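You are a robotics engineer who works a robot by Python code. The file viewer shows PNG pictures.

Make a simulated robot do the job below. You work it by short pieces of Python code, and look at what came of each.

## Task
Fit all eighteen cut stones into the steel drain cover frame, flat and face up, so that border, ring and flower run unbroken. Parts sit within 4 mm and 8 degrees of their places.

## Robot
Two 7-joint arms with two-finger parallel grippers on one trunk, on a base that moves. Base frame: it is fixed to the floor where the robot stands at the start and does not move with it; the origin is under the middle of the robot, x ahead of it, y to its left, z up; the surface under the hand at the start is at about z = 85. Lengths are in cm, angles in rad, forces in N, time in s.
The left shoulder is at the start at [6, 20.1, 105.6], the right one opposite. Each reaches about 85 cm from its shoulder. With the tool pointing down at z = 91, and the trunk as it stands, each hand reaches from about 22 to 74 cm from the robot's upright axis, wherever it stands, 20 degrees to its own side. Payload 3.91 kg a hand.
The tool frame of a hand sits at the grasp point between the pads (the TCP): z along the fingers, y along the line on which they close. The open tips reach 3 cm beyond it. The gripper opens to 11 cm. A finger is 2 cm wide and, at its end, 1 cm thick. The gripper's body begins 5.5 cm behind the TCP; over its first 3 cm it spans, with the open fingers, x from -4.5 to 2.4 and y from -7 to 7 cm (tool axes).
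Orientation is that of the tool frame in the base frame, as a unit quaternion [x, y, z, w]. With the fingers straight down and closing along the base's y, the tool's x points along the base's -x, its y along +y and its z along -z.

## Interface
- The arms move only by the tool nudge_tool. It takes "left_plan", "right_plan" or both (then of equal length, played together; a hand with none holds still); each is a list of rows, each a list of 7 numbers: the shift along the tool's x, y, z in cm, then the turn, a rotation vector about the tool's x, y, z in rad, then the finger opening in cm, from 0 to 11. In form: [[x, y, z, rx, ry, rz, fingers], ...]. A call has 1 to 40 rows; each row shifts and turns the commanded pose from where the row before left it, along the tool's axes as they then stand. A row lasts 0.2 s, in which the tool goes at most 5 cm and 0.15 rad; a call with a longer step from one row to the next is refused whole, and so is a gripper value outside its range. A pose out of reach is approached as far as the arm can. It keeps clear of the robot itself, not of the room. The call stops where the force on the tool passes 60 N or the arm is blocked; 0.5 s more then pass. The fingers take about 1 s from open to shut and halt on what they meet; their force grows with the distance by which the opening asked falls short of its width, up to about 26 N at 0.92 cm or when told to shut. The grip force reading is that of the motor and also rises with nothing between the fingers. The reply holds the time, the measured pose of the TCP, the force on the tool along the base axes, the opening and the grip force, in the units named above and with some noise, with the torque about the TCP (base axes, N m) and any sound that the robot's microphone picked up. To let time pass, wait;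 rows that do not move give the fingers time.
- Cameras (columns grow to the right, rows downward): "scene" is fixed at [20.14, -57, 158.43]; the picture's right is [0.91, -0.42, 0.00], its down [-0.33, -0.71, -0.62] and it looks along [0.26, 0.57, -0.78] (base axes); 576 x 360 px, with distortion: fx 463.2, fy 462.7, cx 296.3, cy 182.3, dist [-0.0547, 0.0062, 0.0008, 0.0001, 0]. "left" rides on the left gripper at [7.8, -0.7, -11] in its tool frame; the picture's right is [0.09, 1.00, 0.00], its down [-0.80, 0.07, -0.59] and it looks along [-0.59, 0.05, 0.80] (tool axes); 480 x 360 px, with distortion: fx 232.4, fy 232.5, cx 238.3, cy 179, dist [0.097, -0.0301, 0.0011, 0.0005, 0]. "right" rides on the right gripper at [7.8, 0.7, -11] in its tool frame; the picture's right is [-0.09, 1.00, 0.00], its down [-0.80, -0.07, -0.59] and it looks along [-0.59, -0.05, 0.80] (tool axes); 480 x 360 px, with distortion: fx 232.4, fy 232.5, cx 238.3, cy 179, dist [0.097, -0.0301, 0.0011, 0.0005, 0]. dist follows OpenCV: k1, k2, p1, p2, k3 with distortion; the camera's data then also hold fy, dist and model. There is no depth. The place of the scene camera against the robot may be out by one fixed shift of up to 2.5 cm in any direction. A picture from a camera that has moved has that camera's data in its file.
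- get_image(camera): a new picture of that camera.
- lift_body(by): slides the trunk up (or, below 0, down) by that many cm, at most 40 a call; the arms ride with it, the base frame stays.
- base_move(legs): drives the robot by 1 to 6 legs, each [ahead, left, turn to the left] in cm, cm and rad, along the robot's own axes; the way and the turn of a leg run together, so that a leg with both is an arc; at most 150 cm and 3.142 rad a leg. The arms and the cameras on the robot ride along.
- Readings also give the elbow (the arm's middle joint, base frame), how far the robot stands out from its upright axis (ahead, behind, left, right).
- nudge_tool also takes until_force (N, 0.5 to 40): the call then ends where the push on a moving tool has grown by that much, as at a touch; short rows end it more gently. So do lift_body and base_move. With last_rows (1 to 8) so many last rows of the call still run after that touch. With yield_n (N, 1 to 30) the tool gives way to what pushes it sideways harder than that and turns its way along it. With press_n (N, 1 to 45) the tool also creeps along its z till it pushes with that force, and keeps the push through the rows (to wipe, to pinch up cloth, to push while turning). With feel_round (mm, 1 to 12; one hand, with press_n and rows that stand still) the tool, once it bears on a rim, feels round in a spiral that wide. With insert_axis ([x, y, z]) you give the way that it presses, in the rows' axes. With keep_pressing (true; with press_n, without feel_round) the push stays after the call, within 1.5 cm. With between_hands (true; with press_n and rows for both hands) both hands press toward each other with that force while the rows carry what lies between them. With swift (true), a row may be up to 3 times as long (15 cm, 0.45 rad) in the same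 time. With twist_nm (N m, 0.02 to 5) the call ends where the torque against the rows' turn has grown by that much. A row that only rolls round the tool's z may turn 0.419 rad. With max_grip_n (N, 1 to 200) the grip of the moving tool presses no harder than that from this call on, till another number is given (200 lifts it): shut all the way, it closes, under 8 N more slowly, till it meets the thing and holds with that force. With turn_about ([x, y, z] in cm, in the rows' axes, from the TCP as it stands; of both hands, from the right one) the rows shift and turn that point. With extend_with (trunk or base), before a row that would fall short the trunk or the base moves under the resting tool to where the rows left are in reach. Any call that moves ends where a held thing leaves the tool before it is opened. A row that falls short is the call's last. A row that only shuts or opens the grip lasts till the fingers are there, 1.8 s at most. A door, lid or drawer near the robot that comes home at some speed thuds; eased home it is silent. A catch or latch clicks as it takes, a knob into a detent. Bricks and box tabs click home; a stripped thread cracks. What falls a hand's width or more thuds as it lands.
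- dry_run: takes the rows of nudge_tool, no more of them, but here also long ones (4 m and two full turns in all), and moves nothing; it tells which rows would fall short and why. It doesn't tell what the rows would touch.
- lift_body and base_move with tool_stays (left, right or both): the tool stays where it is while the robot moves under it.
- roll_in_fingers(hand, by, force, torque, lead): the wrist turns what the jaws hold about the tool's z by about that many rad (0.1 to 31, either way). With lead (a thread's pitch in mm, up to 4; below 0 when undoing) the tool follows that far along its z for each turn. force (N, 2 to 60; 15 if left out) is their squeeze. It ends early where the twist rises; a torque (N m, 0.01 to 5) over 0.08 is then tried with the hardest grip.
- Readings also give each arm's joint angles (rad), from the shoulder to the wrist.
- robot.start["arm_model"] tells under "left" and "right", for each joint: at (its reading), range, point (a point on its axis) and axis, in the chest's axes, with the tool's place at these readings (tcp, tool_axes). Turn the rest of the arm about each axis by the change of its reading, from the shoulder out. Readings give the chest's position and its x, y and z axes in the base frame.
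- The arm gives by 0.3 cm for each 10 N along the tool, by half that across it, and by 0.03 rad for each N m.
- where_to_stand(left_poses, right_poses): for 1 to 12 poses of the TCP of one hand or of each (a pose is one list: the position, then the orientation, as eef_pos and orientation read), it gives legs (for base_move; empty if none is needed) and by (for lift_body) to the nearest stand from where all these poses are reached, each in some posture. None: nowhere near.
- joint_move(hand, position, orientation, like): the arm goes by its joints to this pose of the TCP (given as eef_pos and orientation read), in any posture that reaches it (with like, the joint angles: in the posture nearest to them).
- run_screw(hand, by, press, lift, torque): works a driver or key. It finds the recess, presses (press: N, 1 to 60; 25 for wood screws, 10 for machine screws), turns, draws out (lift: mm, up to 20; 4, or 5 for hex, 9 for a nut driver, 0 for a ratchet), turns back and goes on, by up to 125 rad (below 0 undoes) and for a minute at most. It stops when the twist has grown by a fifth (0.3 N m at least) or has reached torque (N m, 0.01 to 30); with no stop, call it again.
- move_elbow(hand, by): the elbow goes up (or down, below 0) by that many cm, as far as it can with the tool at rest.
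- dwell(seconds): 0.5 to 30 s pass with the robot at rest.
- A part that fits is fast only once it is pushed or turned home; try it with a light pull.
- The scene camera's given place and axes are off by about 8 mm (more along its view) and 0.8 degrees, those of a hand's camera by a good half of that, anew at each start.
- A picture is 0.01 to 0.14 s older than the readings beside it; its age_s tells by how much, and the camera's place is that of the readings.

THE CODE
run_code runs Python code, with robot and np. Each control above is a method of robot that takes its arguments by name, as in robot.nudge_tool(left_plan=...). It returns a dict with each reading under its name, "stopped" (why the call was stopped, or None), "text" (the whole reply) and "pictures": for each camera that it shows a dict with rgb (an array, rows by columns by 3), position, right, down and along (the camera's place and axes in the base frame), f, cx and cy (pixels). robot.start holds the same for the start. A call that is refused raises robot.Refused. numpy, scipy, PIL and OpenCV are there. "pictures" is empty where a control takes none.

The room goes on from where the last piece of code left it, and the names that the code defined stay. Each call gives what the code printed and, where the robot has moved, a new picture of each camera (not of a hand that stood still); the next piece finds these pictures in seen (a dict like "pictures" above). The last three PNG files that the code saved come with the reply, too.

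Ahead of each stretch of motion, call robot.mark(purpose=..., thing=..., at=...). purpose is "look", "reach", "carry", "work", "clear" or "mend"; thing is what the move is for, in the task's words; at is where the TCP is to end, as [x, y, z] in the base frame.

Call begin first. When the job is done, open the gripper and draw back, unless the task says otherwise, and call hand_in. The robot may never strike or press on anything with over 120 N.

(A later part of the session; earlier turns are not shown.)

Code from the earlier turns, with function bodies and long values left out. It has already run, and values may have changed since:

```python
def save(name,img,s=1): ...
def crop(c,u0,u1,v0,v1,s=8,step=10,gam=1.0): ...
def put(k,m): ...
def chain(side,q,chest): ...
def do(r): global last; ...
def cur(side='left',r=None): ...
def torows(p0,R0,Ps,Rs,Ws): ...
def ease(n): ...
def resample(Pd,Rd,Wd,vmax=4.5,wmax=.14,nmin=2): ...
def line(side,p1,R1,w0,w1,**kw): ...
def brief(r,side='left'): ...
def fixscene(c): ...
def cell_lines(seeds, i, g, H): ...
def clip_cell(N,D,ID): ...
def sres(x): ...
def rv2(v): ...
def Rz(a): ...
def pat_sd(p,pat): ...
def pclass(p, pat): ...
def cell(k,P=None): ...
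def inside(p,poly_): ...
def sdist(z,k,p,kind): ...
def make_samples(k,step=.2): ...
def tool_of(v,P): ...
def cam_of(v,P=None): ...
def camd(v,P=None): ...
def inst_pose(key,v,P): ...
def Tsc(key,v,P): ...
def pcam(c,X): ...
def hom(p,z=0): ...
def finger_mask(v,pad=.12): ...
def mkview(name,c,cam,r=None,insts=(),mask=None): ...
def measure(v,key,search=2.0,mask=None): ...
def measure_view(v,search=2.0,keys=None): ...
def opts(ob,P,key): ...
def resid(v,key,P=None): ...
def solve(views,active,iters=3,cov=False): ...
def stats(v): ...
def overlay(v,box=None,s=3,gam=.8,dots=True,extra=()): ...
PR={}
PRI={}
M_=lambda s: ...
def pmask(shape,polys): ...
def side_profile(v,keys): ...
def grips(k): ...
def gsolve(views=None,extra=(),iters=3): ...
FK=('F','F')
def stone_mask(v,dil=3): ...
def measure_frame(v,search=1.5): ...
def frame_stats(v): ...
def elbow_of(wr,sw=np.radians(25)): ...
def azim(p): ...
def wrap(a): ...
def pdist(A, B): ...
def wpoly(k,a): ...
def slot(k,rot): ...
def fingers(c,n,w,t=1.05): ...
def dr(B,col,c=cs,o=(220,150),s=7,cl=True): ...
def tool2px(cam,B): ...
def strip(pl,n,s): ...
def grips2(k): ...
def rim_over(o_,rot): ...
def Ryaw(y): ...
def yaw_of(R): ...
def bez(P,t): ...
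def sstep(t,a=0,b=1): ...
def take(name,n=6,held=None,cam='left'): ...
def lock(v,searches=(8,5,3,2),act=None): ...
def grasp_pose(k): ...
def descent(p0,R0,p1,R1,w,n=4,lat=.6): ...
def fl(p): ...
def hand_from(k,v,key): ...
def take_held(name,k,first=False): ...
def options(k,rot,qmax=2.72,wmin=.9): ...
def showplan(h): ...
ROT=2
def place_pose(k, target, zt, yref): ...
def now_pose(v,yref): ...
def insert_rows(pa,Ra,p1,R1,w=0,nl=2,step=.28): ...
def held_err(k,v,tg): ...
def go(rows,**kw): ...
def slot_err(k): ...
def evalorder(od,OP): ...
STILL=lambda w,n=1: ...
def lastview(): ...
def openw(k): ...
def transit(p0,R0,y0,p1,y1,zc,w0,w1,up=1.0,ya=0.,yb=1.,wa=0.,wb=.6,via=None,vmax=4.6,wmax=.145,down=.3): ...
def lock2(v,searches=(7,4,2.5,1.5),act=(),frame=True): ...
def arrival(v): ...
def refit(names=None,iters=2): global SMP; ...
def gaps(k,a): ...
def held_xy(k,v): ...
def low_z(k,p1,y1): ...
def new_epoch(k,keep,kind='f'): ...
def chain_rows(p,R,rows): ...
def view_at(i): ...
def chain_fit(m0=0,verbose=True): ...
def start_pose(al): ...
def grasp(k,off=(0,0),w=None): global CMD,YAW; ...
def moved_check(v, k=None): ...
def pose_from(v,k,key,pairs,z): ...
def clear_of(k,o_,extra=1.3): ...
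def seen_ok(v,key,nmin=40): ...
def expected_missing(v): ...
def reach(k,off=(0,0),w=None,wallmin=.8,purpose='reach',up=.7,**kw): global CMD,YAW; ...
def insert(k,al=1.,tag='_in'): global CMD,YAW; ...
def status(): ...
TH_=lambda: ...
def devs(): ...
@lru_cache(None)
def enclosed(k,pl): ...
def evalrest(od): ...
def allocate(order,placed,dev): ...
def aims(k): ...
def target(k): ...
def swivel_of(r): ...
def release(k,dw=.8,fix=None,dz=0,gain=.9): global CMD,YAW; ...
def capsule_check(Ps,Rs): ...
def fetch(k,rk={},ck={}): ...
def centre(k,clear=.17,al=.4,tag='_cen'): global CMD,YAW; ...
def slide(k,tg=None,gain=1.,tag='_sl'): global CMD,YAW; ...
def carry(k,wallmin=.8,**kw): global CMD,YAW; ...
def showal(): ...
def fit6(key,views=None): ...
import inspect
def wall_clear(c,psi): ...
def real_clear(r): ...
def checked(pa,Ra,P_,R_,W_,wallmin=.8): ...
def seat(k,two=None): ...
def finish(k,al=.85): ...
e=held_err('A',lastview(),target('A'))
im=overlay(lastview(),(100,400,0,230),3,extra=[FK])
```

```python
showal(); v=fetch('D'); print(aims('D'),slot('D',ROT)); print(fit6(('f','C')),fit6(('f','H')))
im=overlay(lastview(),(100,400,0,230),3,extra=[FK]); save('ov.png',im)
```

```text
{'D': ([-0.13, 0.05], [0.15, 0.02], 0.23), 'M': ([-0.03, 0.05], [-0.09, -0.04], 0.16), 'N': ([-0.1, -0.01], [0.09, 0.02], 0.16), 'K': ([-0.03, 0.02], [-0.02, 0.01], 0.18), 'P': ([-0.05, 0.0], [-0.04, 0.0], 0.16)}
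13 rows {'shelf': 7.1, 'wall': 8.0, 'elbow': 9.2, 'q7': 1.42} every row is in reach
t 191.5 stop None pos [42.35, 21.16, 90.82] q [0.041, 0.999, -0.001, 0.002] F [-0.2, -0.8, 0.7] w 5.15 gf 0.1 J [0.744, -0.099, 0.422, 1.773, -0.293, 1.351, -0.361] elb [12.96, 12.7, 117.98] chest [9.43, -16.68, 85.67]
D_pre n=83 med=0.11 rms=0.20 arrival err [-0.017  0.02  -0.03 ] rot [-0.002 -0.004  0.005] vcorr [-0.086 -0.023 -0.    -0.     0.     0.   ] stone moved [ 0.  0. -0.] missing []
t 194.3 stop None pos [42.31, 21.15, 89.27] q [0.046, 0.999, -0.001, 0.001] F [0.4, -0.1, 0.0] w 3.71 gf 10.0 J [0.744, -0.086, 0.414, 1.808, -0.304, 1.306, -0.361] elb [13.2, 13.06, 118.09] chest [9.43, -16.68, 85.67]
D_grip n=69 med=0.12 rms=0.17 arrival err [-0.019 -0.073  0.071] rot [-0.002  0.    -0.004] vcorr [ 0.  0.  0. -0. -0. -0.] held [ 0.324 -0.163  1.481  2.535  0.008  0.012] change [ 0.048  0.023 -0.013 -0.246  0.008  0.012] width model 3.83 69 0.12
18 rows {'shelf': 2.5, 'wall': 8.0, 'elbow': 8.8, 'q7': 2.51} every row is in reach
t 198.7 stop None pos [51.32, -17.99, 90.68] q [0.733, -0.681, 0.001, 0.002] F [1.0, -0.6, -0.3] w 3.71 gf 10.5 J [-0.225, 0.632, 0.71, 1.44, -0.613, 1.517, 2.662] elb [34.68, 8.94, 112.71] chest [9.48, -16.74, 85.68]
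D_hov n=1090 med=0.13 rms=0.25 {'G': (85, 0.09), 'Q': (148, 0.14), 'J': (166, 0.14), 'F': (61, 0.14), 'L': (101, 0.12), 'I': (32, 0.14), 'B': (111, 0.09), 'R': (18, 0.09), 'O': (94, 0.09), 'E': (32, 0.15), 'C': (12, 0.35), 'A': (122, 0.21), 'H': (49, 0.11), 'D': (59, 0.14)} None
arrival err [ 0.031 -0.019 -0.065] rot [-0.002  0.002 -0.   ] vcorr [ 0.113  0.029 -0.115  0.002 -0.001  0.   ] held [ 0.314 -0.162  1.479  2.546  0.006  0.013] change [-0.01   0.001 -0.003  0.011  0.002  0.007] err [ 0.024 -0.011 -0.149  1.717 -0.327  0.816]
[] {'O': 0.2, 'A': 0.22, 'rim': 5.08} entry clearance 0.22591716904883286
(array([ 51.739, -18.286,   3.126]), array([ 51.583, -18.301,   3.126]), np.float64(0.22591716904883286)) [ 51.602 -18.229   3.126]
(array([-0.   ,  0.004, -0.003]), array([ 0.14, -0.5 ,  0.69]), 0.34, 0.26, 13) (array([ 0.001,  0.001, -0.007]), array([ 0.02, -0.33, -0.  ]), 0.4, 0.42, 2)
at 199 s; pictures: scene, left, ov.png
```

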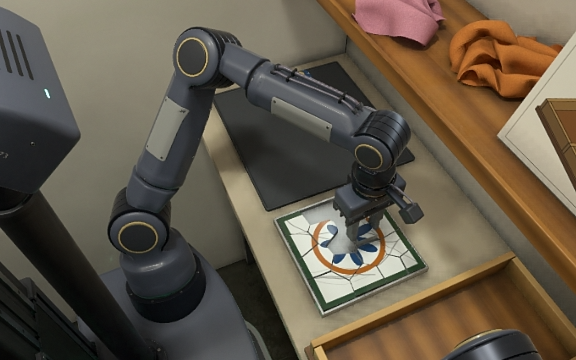

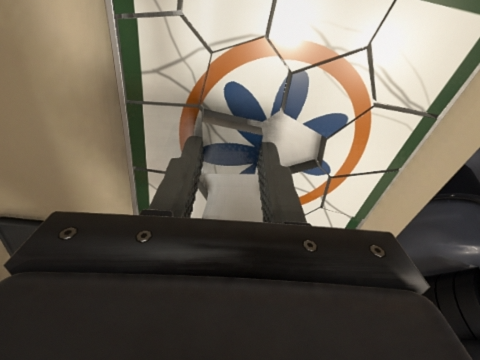

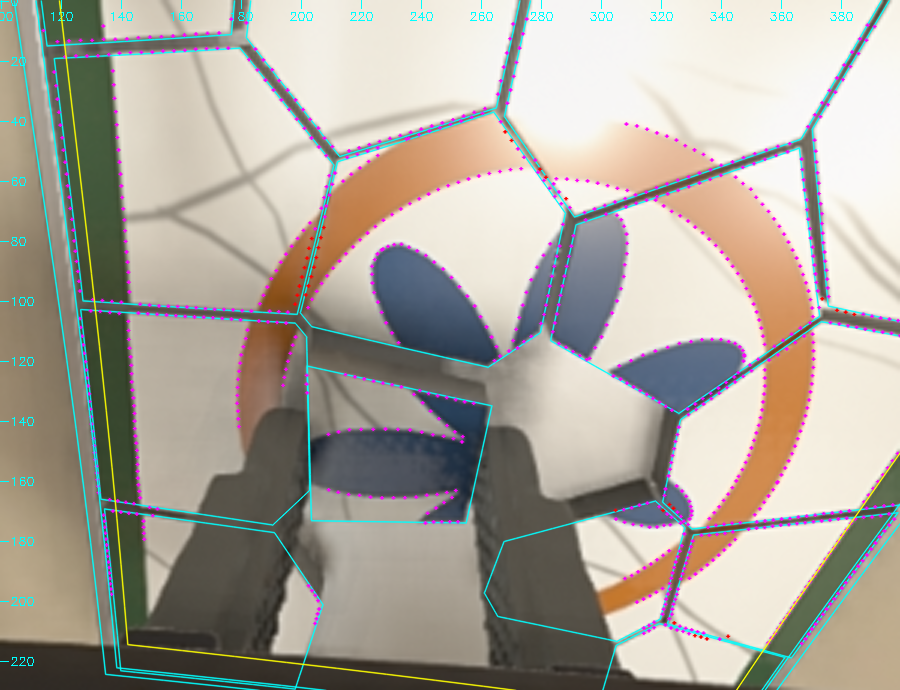

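```python
v=lastview(); hk=('h','D'); hb=PR[hk].copy(); pb=PRI[hk]
print(held_xy('D',v),np.sqrt(np.mean(resid(v,hk)**2)),gaps('D',held_xy('D',v)))
for z in [2.4,2.55,2.65,2.75]:
    h=hb.copy(); h[3]=z; PR[hk]=h.copy(); PRI[hk]=(h,np.array([1,1,.3,.001,.02,.02])); solve([v],[hk],4)
    print(z,PR[hk],held_xy('D',v),'rms %.3f'%np.sqrt(np.mean(resid(v,hk)**2)),gaps('D',held_xy('D',v)))
PR[hk]=hb; PRI[hk]=pb
print(fit6(('m','D')) if ('m','D') in PR else None)
save('cr.png',crop(v['c'],190,280,105,185,10))
```

```text
[ 51.607 -18.312   3.123] 0.20065619033997736 {'O': 0.2, 'A': 0.22, 'rim': 5.08}
2.4 [ 0.394 -0.161  1.467  2.4    0.02   0.035] [ 51.613 -18.392   3.112] rms 0.193 {'O': 0.2, 'A': 0.13, 'rim': 5.09}
2.55 [ 0.312 -0.162  1.477  2.55   0.009  0.014] [ 51.607 -18.31    3.122] rms 0.198 {'O': 0.2, 'A': 0.22, 'rim': 5.08}
2.65 [ 0.257 -0.164  1.484  2.65   0.002 -0.001] [ 51.605 -18.255   3.129] rms 0.213 {'O': 0.18, 'A': 0.27, 'rim': 5.07}
2.75 [ 0.202 -0.166  1.49   2.75  -0.005 -0.016] [ 51.603 -18.2     3.135] rms 0.235 {'O': 0.17, 'A': 0.31, 'rim': 5.06}
(array([-0., -0.,  0.]), array([-0.  ,  0.03, -0.02]), 0.38, 0.39, 13)
at 199 s; pictures: cr.png
```

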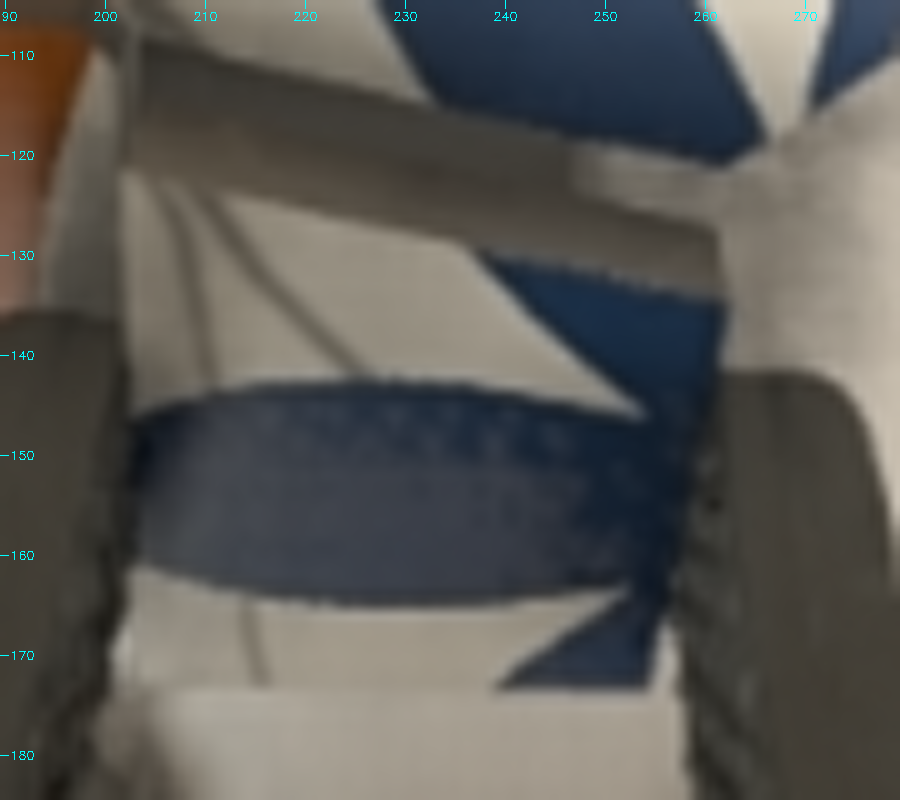

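```python
h=hb.copy(); h[3]=2.67; h[4:]=0; PR[hk]=h.copy(); PRI[hk]=(h,np.array([1,1,.3,.01,.007,.01])); solve([v],[hk],4); print(PR[hk])
PRI[hk]=(PR[hk].copy(),np.array([.1,.04,.03,.01,.007,.01]))
v=finish('D',.5)
```

```text
[ 0.248 -0.164  1.485  2.666 -0.    -0.003]
t 199.8 stop None pos [51.32, -18.04, 89.95] q [0.733, -0.681, 0.001, 0.001] F [-0.5, 0.2, -0.3] w 3.71 gf 10.0 J [-0.225, 0.639, 0.705, 1.452, -0.616, 1.499, 2.665] elb [35.19, 8.5, 112.84] chest [9.48, -16.74, 85.68]
stone move [-0.01  -0.066 -0.718] torque [0.03, 0.01, 0.02] D_in n=1059 med=0.12 rms=0.23 {'G': 0.11, 'Q': 0.14, 'J': 0.12, 'F': 0.1, 'L': 0.11, 'I': 0.08, 'B': 0.09, 'R': 0.08, 'O': 0.08, 'E': 0.19, 'A': 0.2, 'H': 0.08, 'D': 0.17}
arrival err [ 0.077 -0.032  0.051] rot [-0.002  0.001  0.004] vcorr [ 0.045 -0.023  0.043  0.002 -0.    -0.002] err [ 0.075 -0.035  0.243  0.96   0.096 -0.1  ] {'O': 0.13, 'A': 0.19, 'rim': 5.01} TCP over tops 3.40
t 200.6 stop None pos [51.31, -18.08, 89.98] q [0.733, -0.681, -0.001, -0.003] F [-0.5, 0.1, -1.2] w 4.53 gf 0.0 J [-0.232, 0.641, 0.702, 1.449, -0.621, 1.506, 2.67] elb [35.03, 8.51, 112.75] chest [9.48, -16.74, 85.69]
D_rel n=1085 med=0.12 rms=0.24 {'G': 0.1, 'Q': 0.14, 'J': 0.12, 'F': 0.12, 'L': 0.08, 'I': 0.07, 'B': 0.09, 'R': 0.06, 'O': 0.06, 'E': 0.11, 'A': 0.2, 'H': 0.1, 'D': 0.23} zf [86.477] zr [86.252] missing []
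slide [ 0.  0. -0.] placed D [ 0.067 -0.171  0.022] off aim [-0.069 -0.113] {'O': 0.14, 'A': 0.13, 'rim': 5.01}
{'G': [-0.07, -0.07, -1.28], 'Q': [-0.07, 0.04, -0.32], 'J': [-0.05, 0.07, 0.27], 'F': [-0.1, 0.03, -0.53], 'L': [-0.1, 0.12, -0.06], 'I': [-0.09, -0.11, -0.71], 'B': [-0.05, -0.1, -0.44], 'R': [0.02, -0.11, -0.16], 'O': [0.06, -0.06, -0.51], 'E': [0.02, 0.06, 0.16], 'C': [0.09, -0.01, 0.14], 'A': [0.04, -0.16, -0.27], 'H': [0.03, -0.05, 0.5], 'D': [0.07, -0.17, 0.02]}
(array([ 0.002, -0.02 ,  0.047]), array([-0.91, -0.19, -2.05]), 0.78, 0.73, 1)
at 201 s; pictures: scene, left
```

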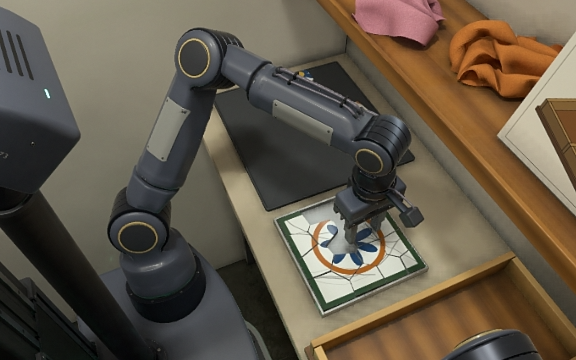

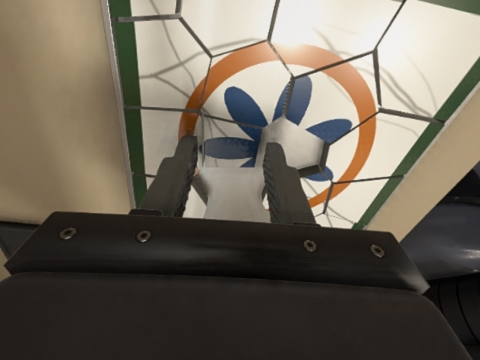

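```python
v=lastview(); save('ov.png',overlay(v,(180,340,70,200),6,extra=[FK])); save('cr.png',crop(v['c'],180,340,70,200,6)); showal()
```

```text
{'M': ([-0.02, 0.05], [-0.06, -0.02], 0.15), 'N': ([-0.1, -0.02], [0.1, 0.02], 0.16), 'K': ([-0.03, 0.02], [-0.02, 0.01], 0.18), 'P': ([-0.05, 0.0], [-0.04, 0.0], 0.16)}
at 201 s; pictures: ov.png, cr.png
```

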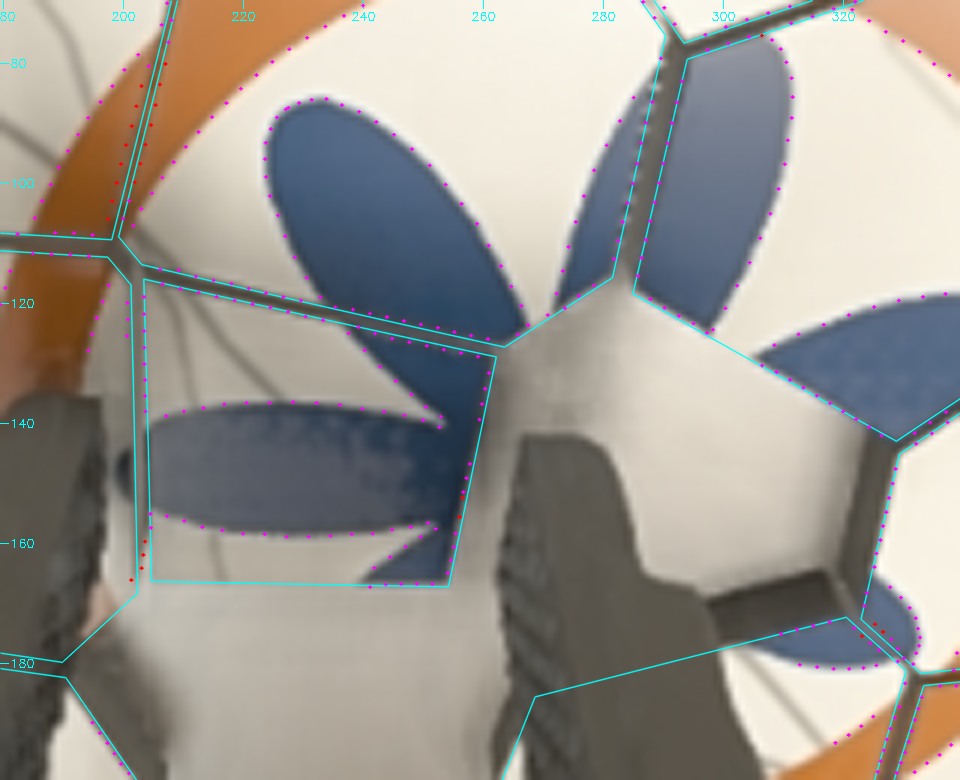

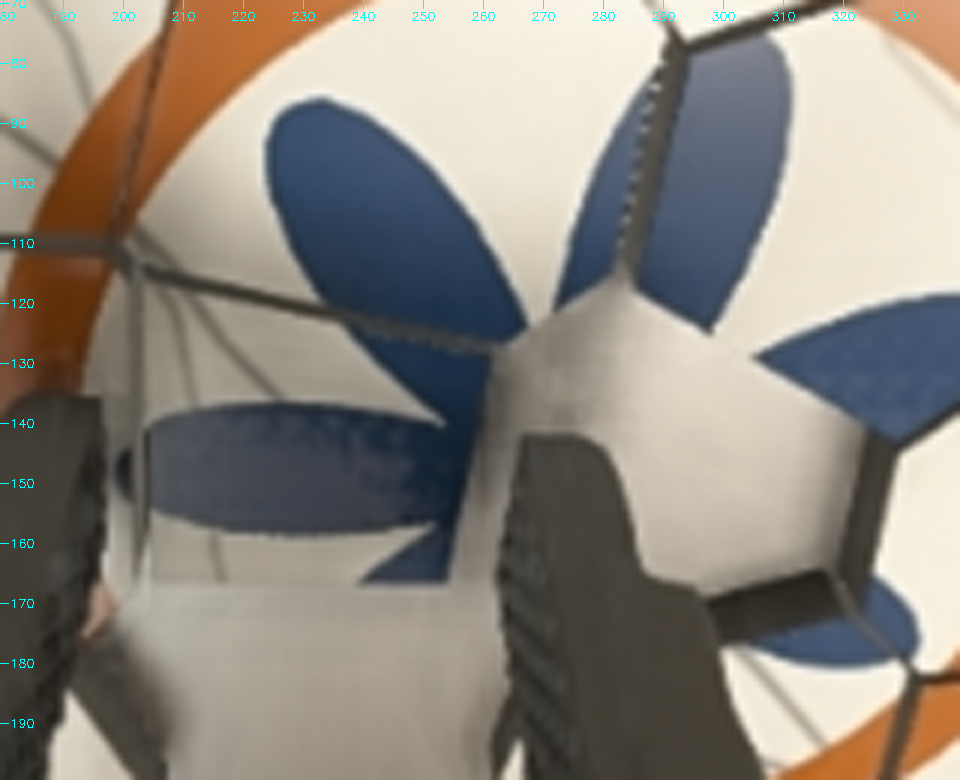

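```python
src=inspect.getsource(grasp).replace("PRI[hk]=(h0,np.array([1,1,.3,.3,.02,.02]))","h0[3]-=.04; PRI[hk]=(h0,np.array([1,1,.3,.035,.012,.015]))")
exec(src)
v=fetch('M'); print(aims('M'),slot('M',ROT)); print(fit6(('f','D')))
im=overlay(lastview(),(130,370,30,220),4,extra=[FK]); save('ov.png',im)
```

```text
16 rows {'shelf': 1.5, 'wall': 2.0, 'elbow': 6.7, 'q7': 2.51} every row is in reach
t 204.5 stop None pos [61.29, 27.71, 90.93] q [-0.7, 0.714, -0.002, 0.0] F [-0.9, 0.5, -0.9] w 6.12 gf 0.1 J [0.593, 0.569, 0.6, 0.946, -0.658, 1.653, 1.395] elb [30.4, 22.91, 108.92] chest [9.62, -16.66, 85.66]
M_pre n=101 med=0.13 rms=0.27 arrival err [0.082 0.04  0.108] rot [-0.004 -0.004  0.001] vcorr [ 0.023  0.236  0.137  0.002 -0.     0.001] stone moved [ 0.    -0.    -0.001] missing []
t 206.9 stop None pos [61.12, 27.66, 89.26] q [-0.699, 0.715, 0.0, 0.002] F [-0.4, -0.1, 0.3] w 4.8 gf 11.2 J [0.611, 0.567, 0.59, 1.002, -0.653, 1.6, 1.405] elb [30.21, 23.11, 109.0] chest [9.62, -16.65, 85.66]
M_grip n=80 med=0.13 rms=0.20 arrival err [-0.05   0.044 -0.046] rot [ 0.    -0.003  0.004] vcorr [ 0.  0.  0. -0.  0. -0.] held [ 0.007 -0.258 -2.813  2.629 -0.004  0.007] change [-0.038 -0.007  0.002  0.005 -0.004  0.007] width model 4.90 80 0.13
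19 rows {'shelf': 1.5, 'wall': 2.0, 'elbow': 6.4, 'q7': 1.3} every row is in reach
t 211.8 stop None pos [47.38, -17.7, 90.79] q [0.17, 0.985, 0.0, 0.002] F [-0.3, 1.0, -1.4] w 4.8 gf 11.4 J [-0.056, 0.668, 1.042, 1.567, -0.726, 1.581, 0.869] elb [36.09, 11.66, 110.74] chest [9.65, -16.75, 85.6]
M_hov n=1035 med=0.13 rms=0.22 {'G': (151, 0.14), 'Q': (93, 0.11), 'J': (148, 0.1), 'F': (76, 0.24), 'L': (43, 0.24), 'O': (21, 0.11), 'E': (58, 0.13), 'C': (51, 0.16), 'A': (42, 0.16), 'H': (122, 0.09), 'D': (54, 0.21), 'M': (88, 0.1)} {10: (38, 0.24), 11: (38, -0.17)}
arrival err [-0.014  0.014 -0.069] rot [-0.     0.     0.003] vcorr [ 0.045  0.013 -0.035 -0.001  0.     0.   ] held [ 0.001 -0.257 -2.812  2.642 -0.004  0.007] change [-0.006  0.001  0.     0.012 -0.002  0.003] err [ 0.002  0.014  0.179  1.714  0.298 -0.36 ]
[] {'Q': 0.14, 'J': 0.26, 'A': 0.22, 'H': 0.13, 'D': 0.13, 'rim': 6.22} entry clearance 0.1466101206755189
(array([ 47.347, -18.044,   3.126]), array([ 47.405, -18.026,   3.126]), np.float64(0.1466101206755189)) [ 47.335 -17.999   3.126]
(array([ 0.005,  0.003, -0.013]), array([-0.  ,  0.19,  0.3 ]), 0.82, 0.74, 2)
at 212 s; pictures: scene, left, ov.png
```

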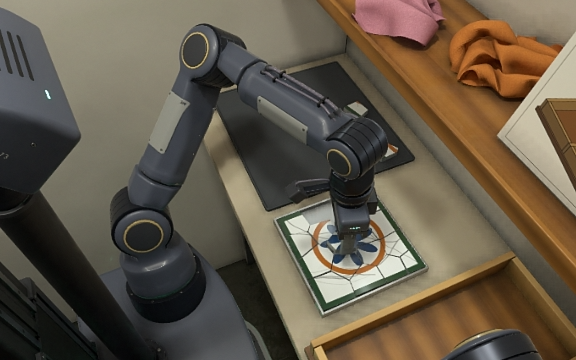

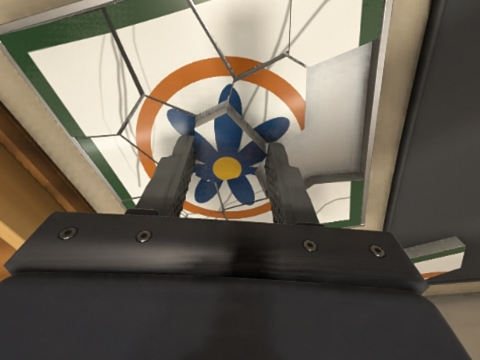

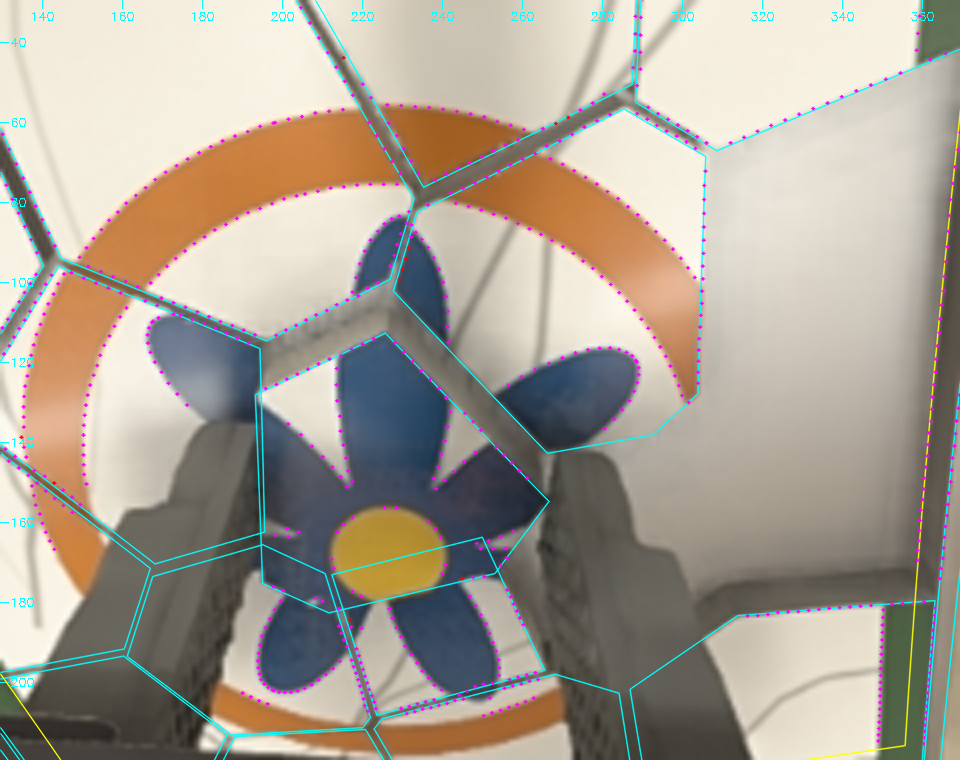

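```python
v=finish('M',.5)
save('ov.png',overlay(lastview(),(130,370,30,220),4,extra=[FK]))
```

```text
t 213.2 stop None pos [47.5, -17.74, 89.88] q [0.17, 0.985, 0.0, 0.002] F [0.3, -0.1, -1.0] w 4.8 gf 11.9 J [-0.052, 0.675, 1.035, 1.585, -0.733, 1.56, 0.873] elb [36.47, 11.5, 110.43] chest [9.65, -16.75, 85.6]
stone move [-0.008 -0.011 -0.809] torque [-0.01, 0.05, -0.01] M_in n=981 med=0.13 rms=0.23 {'G': 0.11, 'Q': 0.1, 'J': 0.11, 'F': 0.27, 'L': 0.22, 'O': 0.06, 'E': 0.11, 'C': 0.17, 'A': 0.21, 'H': 0.1, 'D': 0.19, 'M': 0.1}
arrival err [ 0.016  0.032 -0.007] rot [-0.     0.     0.003] vcorr [ 0.109  0.008  0.075 -0.     0.001 -0.001] err [ 0.016  0.031  0.187  0.93   0.319 -0.37 ] {'Q': 0.16, 'J': 0.28, 'A': 0.23, 'H': 0.12, 'D': 0.12, 'rim': 6.24} TCP over tops 3.34
t 214.2 stop None pos [47.5, -17.79, 89.86] q [0.17, 0.985, 0.0, 0.001] F [0.4, 0.0, 0.0] w 5.6 gf 0.1 J [-0.054, 0.675, 1.033, 1.583, -0.733, 1.56, 0.873] elb [36.32, 11.52, 110.82] chest [9.64, -16.75, 85.61]
M_rel n=1078 med=0.13 rms=0.24 {'G': 0.1, 'Q': 0.1, 'J': 0.1, 'F': 0.17, 'L': 0.2, 'O': 0.08, 'E': 0.1, 'C': 0.16, 'A': 0.19, 'H': 0.11, 'D': 0.19, 'M': 0.17} zf [86.477] zr [86.245] missing []
slide [-0. -0. -0.] placed M [ 0.097 -0.023  0.266] off aim [0.084 0.024] {'Q': 0.14, 'J': 0.28, 'A': 0.2, 'H': 0.15, 'D': 0.1, 'rim': 6.25}
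{'G': [-0.07, -0.07, -1.28], 'Q': [-0.08, 0.03, -0.32], 'J': [-0.05, 0.06, 0.24], 'F': [-0.1, 0.03, -0.52], 'L': [-0.1, 0.11, -0.06], 'I': [-0.09, -0.11, -0.7], 'B': [-0.05, -0.1, -0.43], 'R': [0.02, -0.11, -0.16], 'O': [0.06, -0.06, -0.5], 'E': [0.02, 0.06, 0.18], 'C': [0.08, -0.02, 0.13], 'A': [0.04, -0.16, -0.31], 'H': [0.03, -0.05, 0.58], 'D': [0.06, -0.17, 0.39], 'M': [0.1, -0.02, 0.27]}
(array([ 0.029, -0.013, -0.06 ]), array([ 0.02,  0.17, -0.12]), 0.54, 0.49, 1)
at 214 s; pictures: scene, left, ov.png
```

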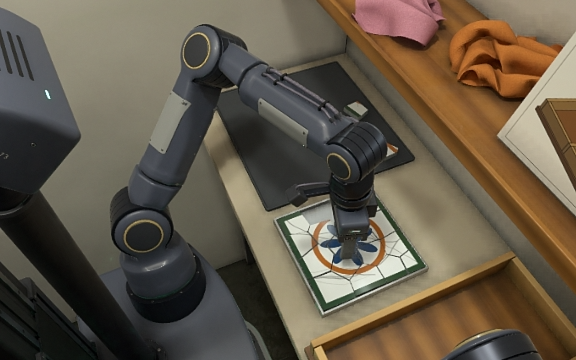

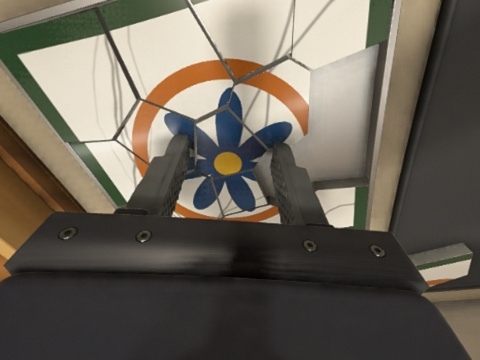

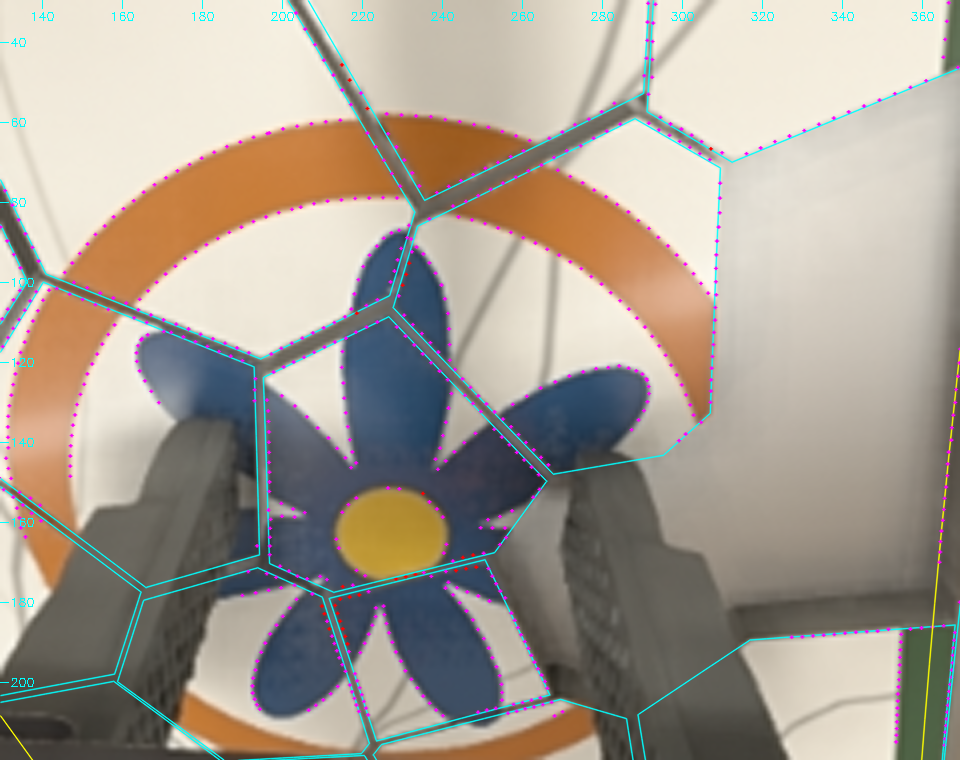

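```python
showal(); v=fetch('N'); print(aims('N'),slot('N',ROT)); print(fit6(('f','M')),fit6(('f','D')))
im=overlay(lastview(),(100,400,30,230),3,extra=[FK]); save('ov.png',im)
```

```text
{'N': ([-0.11, -0.06], [0.1, 0.07], 0.16), 'K': ([-0.02, -0.02], [-0.02, -0.01], 0.16), 'P': ([-0.05, 0.0], [-0.03, 0.0], 0.16)}
11 rows {'shelf': 1.1, 'wall': 5.6, 'elbow': 17.2, 'q7': 0.6} every row is in reach
t 216.6 stop None pos [66.28, -1.26, 90.73] q [-0.05, 0.999, 0.0, -0.001] F [0.7, 0.7, 1.2] w 6.01 gf 0.0 J [0.12, 0.806, 0.838, 0.993, -0.866, 1.726, 0.628] elb [39.66, 14.32, 106.54] chest [9.67, -16.73, 85.6]
N_pre n=238 med=0.09 rms=0.20 arrival err [ 0.017  0.002 -0.074] rot [-0.001  0.003 -0.004] vcorr [-0.053  0.026 -0.026 -0.001 -0.     0.002] stone moved [-0.001 -0.     0.   ] missing []
t 219.0 stop None pos [66.36, -1.21, 89.38] q [-0.053, 0.999, -0.001, 0.001] F [1.8, 0.0, 0.3] w 4.64 gf 9.9 J [0.154, 0.819, 0.864, 1.042, -0.887, 1.689, 0.656] elb [39.66, 15.15, 106.67] chest [9.44, -16.71, 85.74]
N_grip n=165 med=0.11 rms=0.23 arrival err [0.002 0.018 0.033] rot [ 0. -0.  0.] vcorr [ 0.03  -0.019  0.01  -0.     0.001 -0.001] held [ 0.004  0.055 -1.43   2.722  0.003  0.005] change [ 0.098 -0.015 -0.002  0.029  0.003  0.005] width model 4.73 92 0.14
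18 rows {'shelf': 0.9, 'wall': 5.6, 'elbow': 13.6, 'q7': 0.99} every row is in reach
t 222.7 stop None pos [50.43, -10.6, 90.91] q [0.761, 0.649, -0.001, 0.0] F [-1.0, 0.1, -0.4] w 4.64 gf 10.5 J [0.257, 0.737, 1.318, 1.588, -0.867, 1.705, -0.593] elb [37.54, 17.62, 107.46] chest [9.49, -16.75, 85.5]
N_hov n=492 med=0.11 rms=0.29 {'L': (45, 0.3), 'O': (28, 0.09), 'E': (93, 0.08), 'C': (102, 0.09), 'H': (12, 0.52), 'D': (24, 0.09), 'M': (25, 0.14), 'N': (79, 0.12), 'F': (84, 0.18)} {12: (44, -0.1), 13: (40, 0.07)}
arrival err [0.084 0.116 0.   ] rot [-0.002 -0.002 -0.001] vcorr [ 0.002 -0.075 -0.009 -0.003 -0.002  0.   ] held [-0.018  0.03  -1.434  2.753  0.01   0.002] change [-0.023 -0.025 -0.004  0.031  0.008 -0.001] err [ 0.06   0.088 -0.295  1.771  0.432 -0.042]
[] {'E': 0.09, 'rim': 0.12} entry clearance 0.16512422732168147
(array([ 50.565, -10.576,   3.126]), array([ 50.46 , -10.64 ,   3.126]), np.float64(0.16512422732168147)) [ 50.461 -10.637   3.126]
(array([ 0.001, -0.001, -0.004]), array([0.06, 0.46, 0.28]), 0.53, 0.53, 2) (array([ 0.005,  0.   , -0.012]), array([-0.06,  0.17,  0.15]), 0.78, 0.7, 5)
at 223 s; pictures: scene, left, ov.png
```

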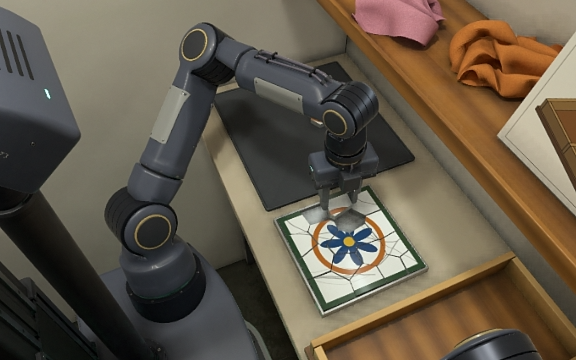

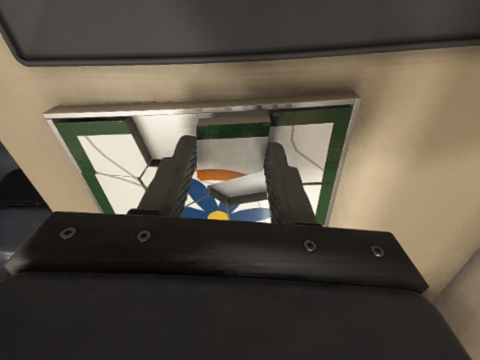

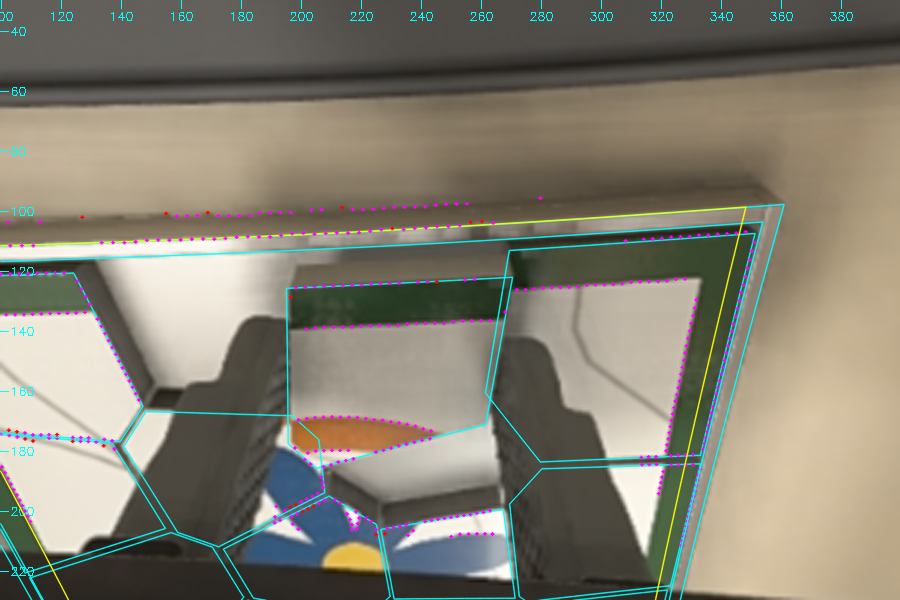

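```python
centre('N'); e=held_err('N',lastview(),target('N')); assert np.linalg.norm(e[:2])<.13
v=finish('N')
save('ov.png',overlay(lastview(),(100,400,30,230),3,extra=[FK]))
```

```text
t 223.4 stop None pos [50.35, -10.56, 90.67] q [0.76, 0.65, -0.001, 0.0] F [-0.7, 0.4, -0.8] w 4.64 gf 10.2 J [0.258, 0.737, 1.316, 1.593, -0.869, 1.7, -0.592] elb [36.98, 17.57, 106.81] chest [9.49, -16.75, 85.5]
centre [-0.009 -0.027 -0.247] N_cen n=483 med=0.11 rms=0.31 arrival err [0.076 0.105 0.034] rot [-0.002 -0.001 -0.004] vcorr [-0.008 -0.001 -0.077  0.    -0.002 -0.   ] err [ 0.08   0.1   -0.238  1.559  0.455 -0.071] {'E': 0.08, 'rim': 0.11}
t 224.5 stop None pos [50.35, -10.62, 89.84] q [0.758, 0.653, -0.001, 0.0] F [-1.4, -0.1, -0.6] w 4.64 gf 10.0 J [0.262, 0.74, 1.307, 1.613, -0.871, 1.681, -0.576] elb [37.18, 17.62, 107.32] chest [9.49, -16.75, 85.5]
stone move [-0.062 -0.084 -0.722] torque [0.0, 0.0, 0.0] N_in n=457 med=0.12 rms=0.33 {'L': 0.33, 'O': 0.21, 'E': 0.07, 'C': 0.11, 'H': 0.29, 'D': 0.09, 'M': 0.51, 'N': 0.11, 'F': 0.19}
arrival err [-0.059  0.024  0.008] rot [-0.     0.     0.004] vcorr [ 0.065 -0.05  -0.041 -0.    -0.003 -0.   ] err [-0.059  0.024  0.255  0.84   0.532 -0.167] {'E': 0.22, 'rim': 0.18} TCP over tops 3.36
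t 225.2 stop None pos [50.5, -10.74, 90.03] q [0.758, 0.653, -0.001, 0.0] F [-0.9, -0.3, -1.3] w 4.64 gf 10.2 J [0.258, 0.744, 1.304, 1.609, -0.874, 1.681, -0.578] elb [37.57, 17.63, 107.06] chest [9.49, -16.75, 85.5]
slide [ 0.164  0.039 -0.004] N_sl n=471 med=0.12 rms=0.33 err [-0.023 -0.095  0.246  0.774  0.54  -0.123] {'E': 0.07, 'rim': 0.24} [0.01, 0.01, 0.0]
t 226.0 stop None pos [50.5, -10.75, 90.08] q [0.76, 0.65, -0.001, 0.001] F [-0.1, 0.2, 0.2] w 5.42 gf 0.1 J [0.258, 0.745, 1.306, 1.607, -0.874, 1.682, -0.586] elb [37.57, 17.63, 107.06] chest [9.49, -16.75, 85.5]
N_rel n=478 med=0.10 rms=0.28 {'L': 0.35, 'O': 0.16, 'E': 0.06, 'C': 0.09, 'H': 0.09, 'D': 0.09, 'M': 0.47, 'N': 0.09, 'F': 0.17} zf [86.486] zr [86.246] missing []
slide [ 0.  0. -0.] placed N [ 0.066 -0.064  0.01 ] off aim [-0.036 -0.123] {'E': 0.08, 'rim': 0.28}
{'G': [-0.07, -0.07, -1.29], 'Q': [-0.08, 0.03, -0.34], 'J': [-0.06, 0.06, 0.23], 'F': [-0.11, 0.02, -0.54], 'L': [-0.11, 0.11, -0.07], 'I': [-0.09, -0.12, -0.72], 'B': [-0.05, -0.11, -0.45], 'R': [0.02, -0.12, -0.18], 'O': [0.06, -0.06, -0.51], 'E': [0.02, 0.05, 0.16], 'C': [0.08, -0.02, 0.09], 'A': [0.03, -0.17, -0.33], 'H': [0.02, -0.05, 0.59], 'D': [0.05, -0.18, 0.45], 'M': [0.09, -0.03, 0.26], 'N': [0.07, -0.06, 0.01]}
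(array([ 0.006, -0.084, -0.151]), array([-0.25, -1.09,  0.36]), 0.31, 0.26, 1)
at 226 s; pictures: scene, left, ov.png
```

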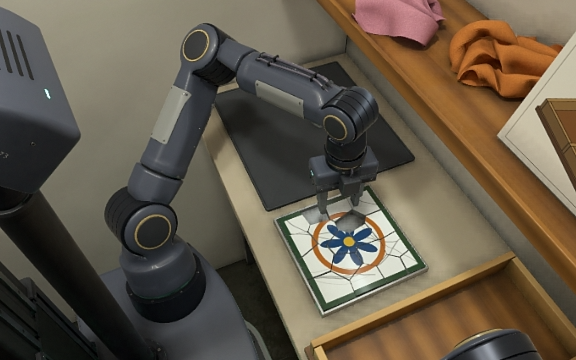

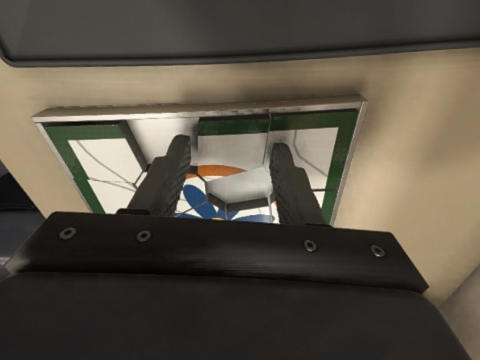

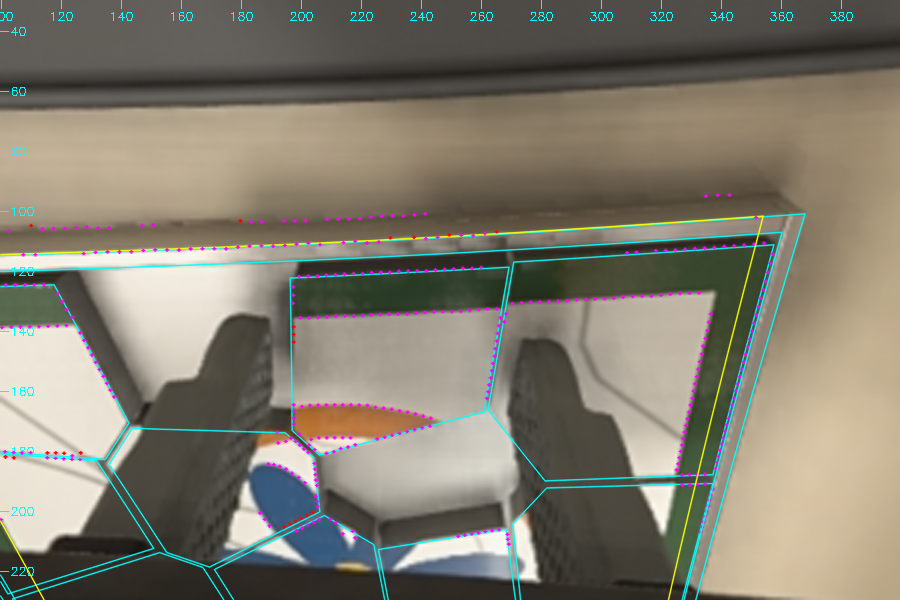

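```python
showal(); print(pdist(wpoly('N',PR[('f','N')]),wpoly('H',PR[('f','H')])))
v=fetch('K'); print(aims('K'),slot('K',ROT)); print(fit6(('f','M')),fit6(('f','N')))
im=overlay(lastview(),(130,370,30,220),4,extra=[FK]); save('ov.png',im)
```

```text
{'K': ([-0.05, 0.02], [-0.04, 0.02], 0.15), 'P': ([-0.05, -0.0], [-0.03, -0.0], 0.16)}
0.17476135681847182
11 rows {'shelf': 1.5, 'wall': 10.4, 'elbow': 6.0, 'q7': 1.68} every row is in reach
t 228.9 stop None pos [59.52, 12.91, 91.01] q [0.772, 0.636, 0.0, 0.001] F [0.0, 0.6, 0.0] w 7.09 gf 0.1 J [0.714, 0.688, 1.299, 1.29, -0.976, 1.772, -1.335] elb [31.47, 25.61, 105.42] chest [9.57, -16.62, 85.56]
K_pre n=196 med=0.07 rms=0.16 arrival err [0.074 0.066 0.105] rot [-0.002 -0.001 -0.001] vcorr [-0.02  -0.007 -0.057 -0.     0.002  0.   ] stone moved [-0.001  0.     0.001] missing []
t 231.3 stop None pos [59.49, 12.99, 89.33] q [0.771, 0.636, 0.001, 0.0] F [-0.9, -0.1, 1.5] w 5.69 gf 10.3 J [0.728, 0.7, 1.285, 1.33, -0.983, 1.733, -1.323] elb [31.58, 26.26, 104.73] chest [9.55, -16.63, 85.56]
K_grip n=189 med=0.07 rms=0.17 arrival err [0.071 0.004 0.073] rot [ 0.002  0.001 -0.001] vcorr [-0.114 -0.051 -0.035 -0.001  0.     0.001] held [ 0.021 -0.028  1.632  2.792 -0.003 -0.008] change [ 0.118 -0.009  0.002  0.014 -0.003 -0.008] width model 5.81 111 0.09
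28 rows {'shelf': 1.3, 'wall': 10.4, 'elbow': 5.6, 'q7': 2.3} every row is in reach
t 237.7 stop None pos [50.98, -14.58, 91.07] q [-0.678, 0.735, 0.0, 0.002] F [0.0, -0.2, -1.2] w 5.69 gf 10.1 J [-0.175, 0.546, 0.677, 1.501, -0.574, 1.501, 2.435] elb [32.77, 10.72, 113.97] chest [9.47, -16.78, 85.71]
K_hov n=1227 med=0.15 rms=0.30 {'G': (7, 0.25), 'Q': (45, 0.27), 'J': (164, 0.15), 'L': (113, 0.15), 'B': (61, 0.11), 'O': (150, 0.08), 'E': (43, 0.11), 'C': (89, 0.15), 'A': (79, 0.26), 'H': (94, 0.09), 'D': (106, 0.21), 'M': (113, 0.18), 'N': (59, 0.22), 'K': (104, 0.13)} None
arrival err [-0.03  -0.067  0.08 ] rot [ 0.005 -0.004 -0.003] vcorr [-0.009 -0.035  0.011  0.003 -0.002  0.   ] held [ 0.003 -0.022  1.635  2.821 -0.003 -0.012] change [-0.017  0.006  0.003  0.029 -0.002 -0.008] err [-0.025 -0.032 -0.026  1.859 -0.077 -0.993]
[] {'O': 0.14, 'E': 0.18, 'H': 0.18, 'D': 0.24, 'M': 0.1, 'N': 0.16, 'rim': 4.13} entry clearance 0.15105714788674116
(array([ 51.2  , -14.601,   3.126]), array([ 51.237, -14.62 ,   3.126]), np.float64(0.15105714788674116)) [ 51.15  -14.575   3.126]
(array([ 0.   ,  0.   , -0.001]), array([0.02, 0.36, 0.16]), 0.65, 0.64, 7) (array([0.002, 0.001, 0.006]), array([ 0.04, -0.15, -0.25]), 0.44, 0.41, 2)
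at 238 s; pictures: scene, left, ov.png
```

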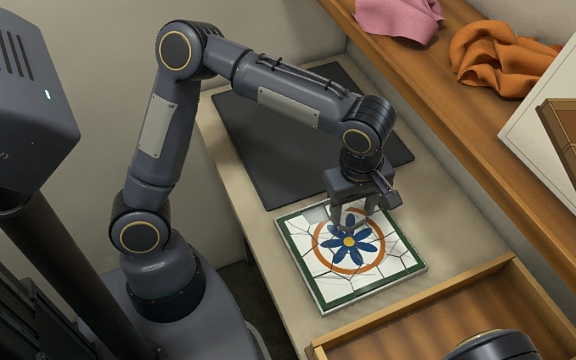

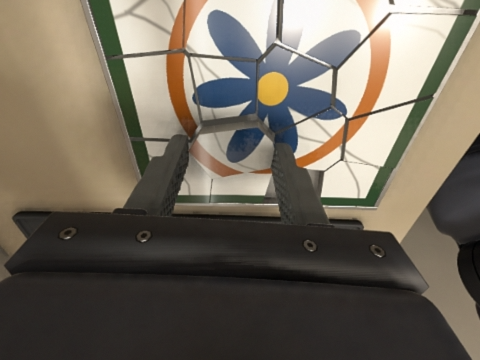

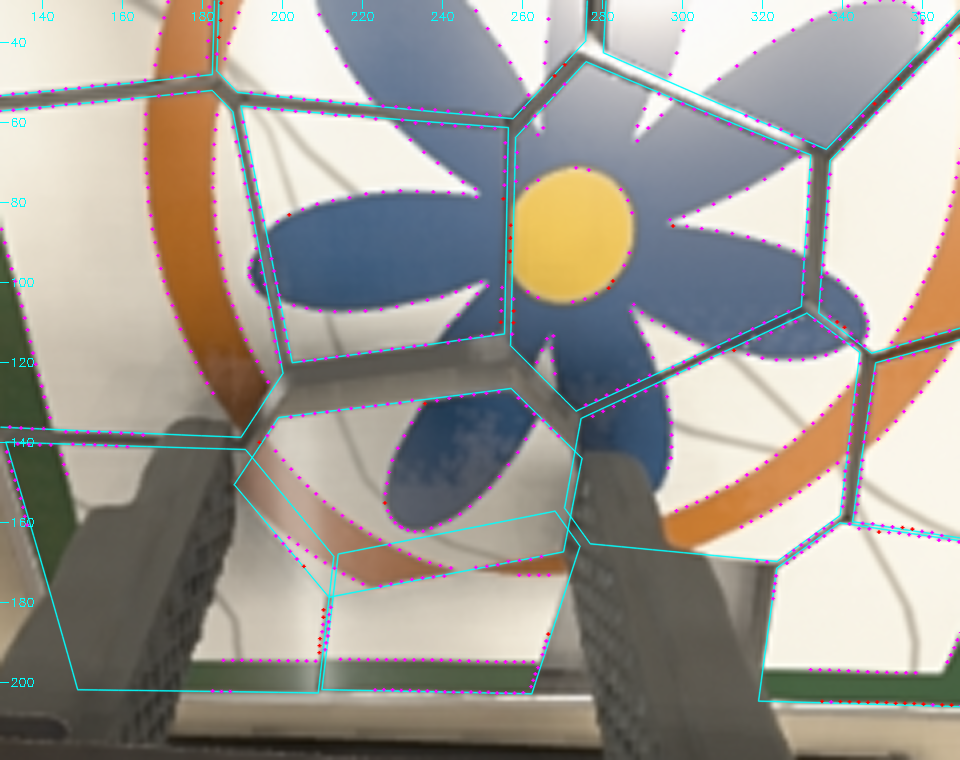

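```python
v=finish('K',.6)
save('ov.png',overlay(lastview(),(130,370,30,220),4,extra=[FK]))
```

```text
t 239.2 stop None pos [51.06, -14.65, 89.94] q [-0.678, 0.735, 0.001, 0.003] F [-0.3, 0.2, -1.4] w 5.69 gf 10.5 J [-0.171, 0.555, 0.668, 1.525, -0.581, 1.47, 2.442] elb [32.79, 10.76, 113.54] chest [9.48, -16.78, 85.71]
stone move [ 0.024  0.021 -1.059] torque [0.01, 0.03, -0.02] K_in n=1150 med=0.14 rms=0.29 {'Q': 0.38, 'J': 0.17, 'L': 0.16, 'B': 0.13, 'O': 0.09, 'E': 0.11, 'C': 0.12, 'A': 0.26, 'H': 0.11, 'D': 0.16, 'M': 0.15, 'N': 0.12, 'K': 0.12}
arrival err [ 0.009 -0.129 -0.098] rot [ 0.005 -0.003 -0.001] vcorr [ 0.05  -0.135  0.019  0.001 -0.001  0.001] err [ 0.018 -0.115 -0.051  0.671 -0.056 -0.961] {'O': 0.06, 'E': 0.19, 'H': 0.23, 'D': 0.15, 'M': 0.07, 'N': 0.25, 'rim': 4.22} TCP over tops 3.25
t 239.9 stop None pos [51.01, -14.53, 89.83] q [-0.678, 0.735, 0.0, 0.002] F [0.1, -0.6, -0.4] w 5.69 gf 10.2 J [-0.166, 0.55, 0.668, 1.529, -0.579, 1.468, 2.436] elb [32.68, 10.59, 113.5] chest [9.48, -16.78, 85.71]
slide [-0.055  0.134  0.001] K_sl n=1146 med=0.14 rms=0.29 err [ 0.043  0.075 -0.039  0.696 -0.069 -0.992] {'O': 0.19, 'E': 0.09, 'H': 0.21, 'D': 0.36, 'M': 0.21, 'N': 0.05, 'rim': 4.01} [0.0, -0.01, -0.02]
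t 240.9 stop None pos [51.01, -14.53, 89.88] q [-0.678, 0.735, 0.001, 0.003] F [-0.1, -0.9, 0.0] w 6.51 gf 0.1 J [-0.166, 0.552, 0.668, 1.527, -0.579, 1.471, 2.436] elb [32.99, 10.53, 113.5] chest [9.47, -16.78, 85.71]
SHIFTED E [ 0.047 -0.001 -0.011]
K_rel n=1211 med=0.14 rms=0.27 {'Q': 0.27, 'J': 0.15, 'L': 0.15, 'B': 0.11, 'O': 0.08, 'E': 0.12, 'C': 0.12, 'A': 0.26, 'H': 0.13, 'D': 0.19, 'M': 0.17, 'N': 0.11, 'K': 0.14} zf [86.489] zr [86.248] missing []
slide [-0. -0.  0.] placed K [ 0.083  0.038 -0.054] off aim [0.037 0.065] {'O': 0.19, 'E': 0.13, 'H': 0.2, 'D': 0.35, 'M': 0.2, 'N': 0.05, 'rim': 4.02}
{'G': [-0.07, -0.07, -1.3], 'Q': [-0.08, 0.03, -0.34], 'J': [-0.06, 0.06, 0.19], 'F': [-0.11, 0.02, -0.54], 'L': [-0.11, 0.1, -0.05], 'I': [-0.09, -0.12, -0.72], 'B': [-0.05, -0.11, -0.47], 'R': [0.02, -0.12, -0.19], 'O': [0.06, -0.06, -0.52], 'E': [0.06, 0.04, -0.33], 'C': [0.08, -0.02, 0.1], 'A': [0.03, -0.17, -0.38], 'H': [0.02, -0.06, 0.58], 'D': [0.06, -0.18, 0.35], 'M': [0.09, -0.03, 0.29], 'N': [0.09, -0.06, 0.07], 'K': [0.08, 0.04, -0.05]}
(array([ 0.002,  0.03 , -0.056]), array([-0.18,  0.3 , -0.43]), 0.67, 0.62, 1)
at 241 s; pictures: scene, left, ov.png
```

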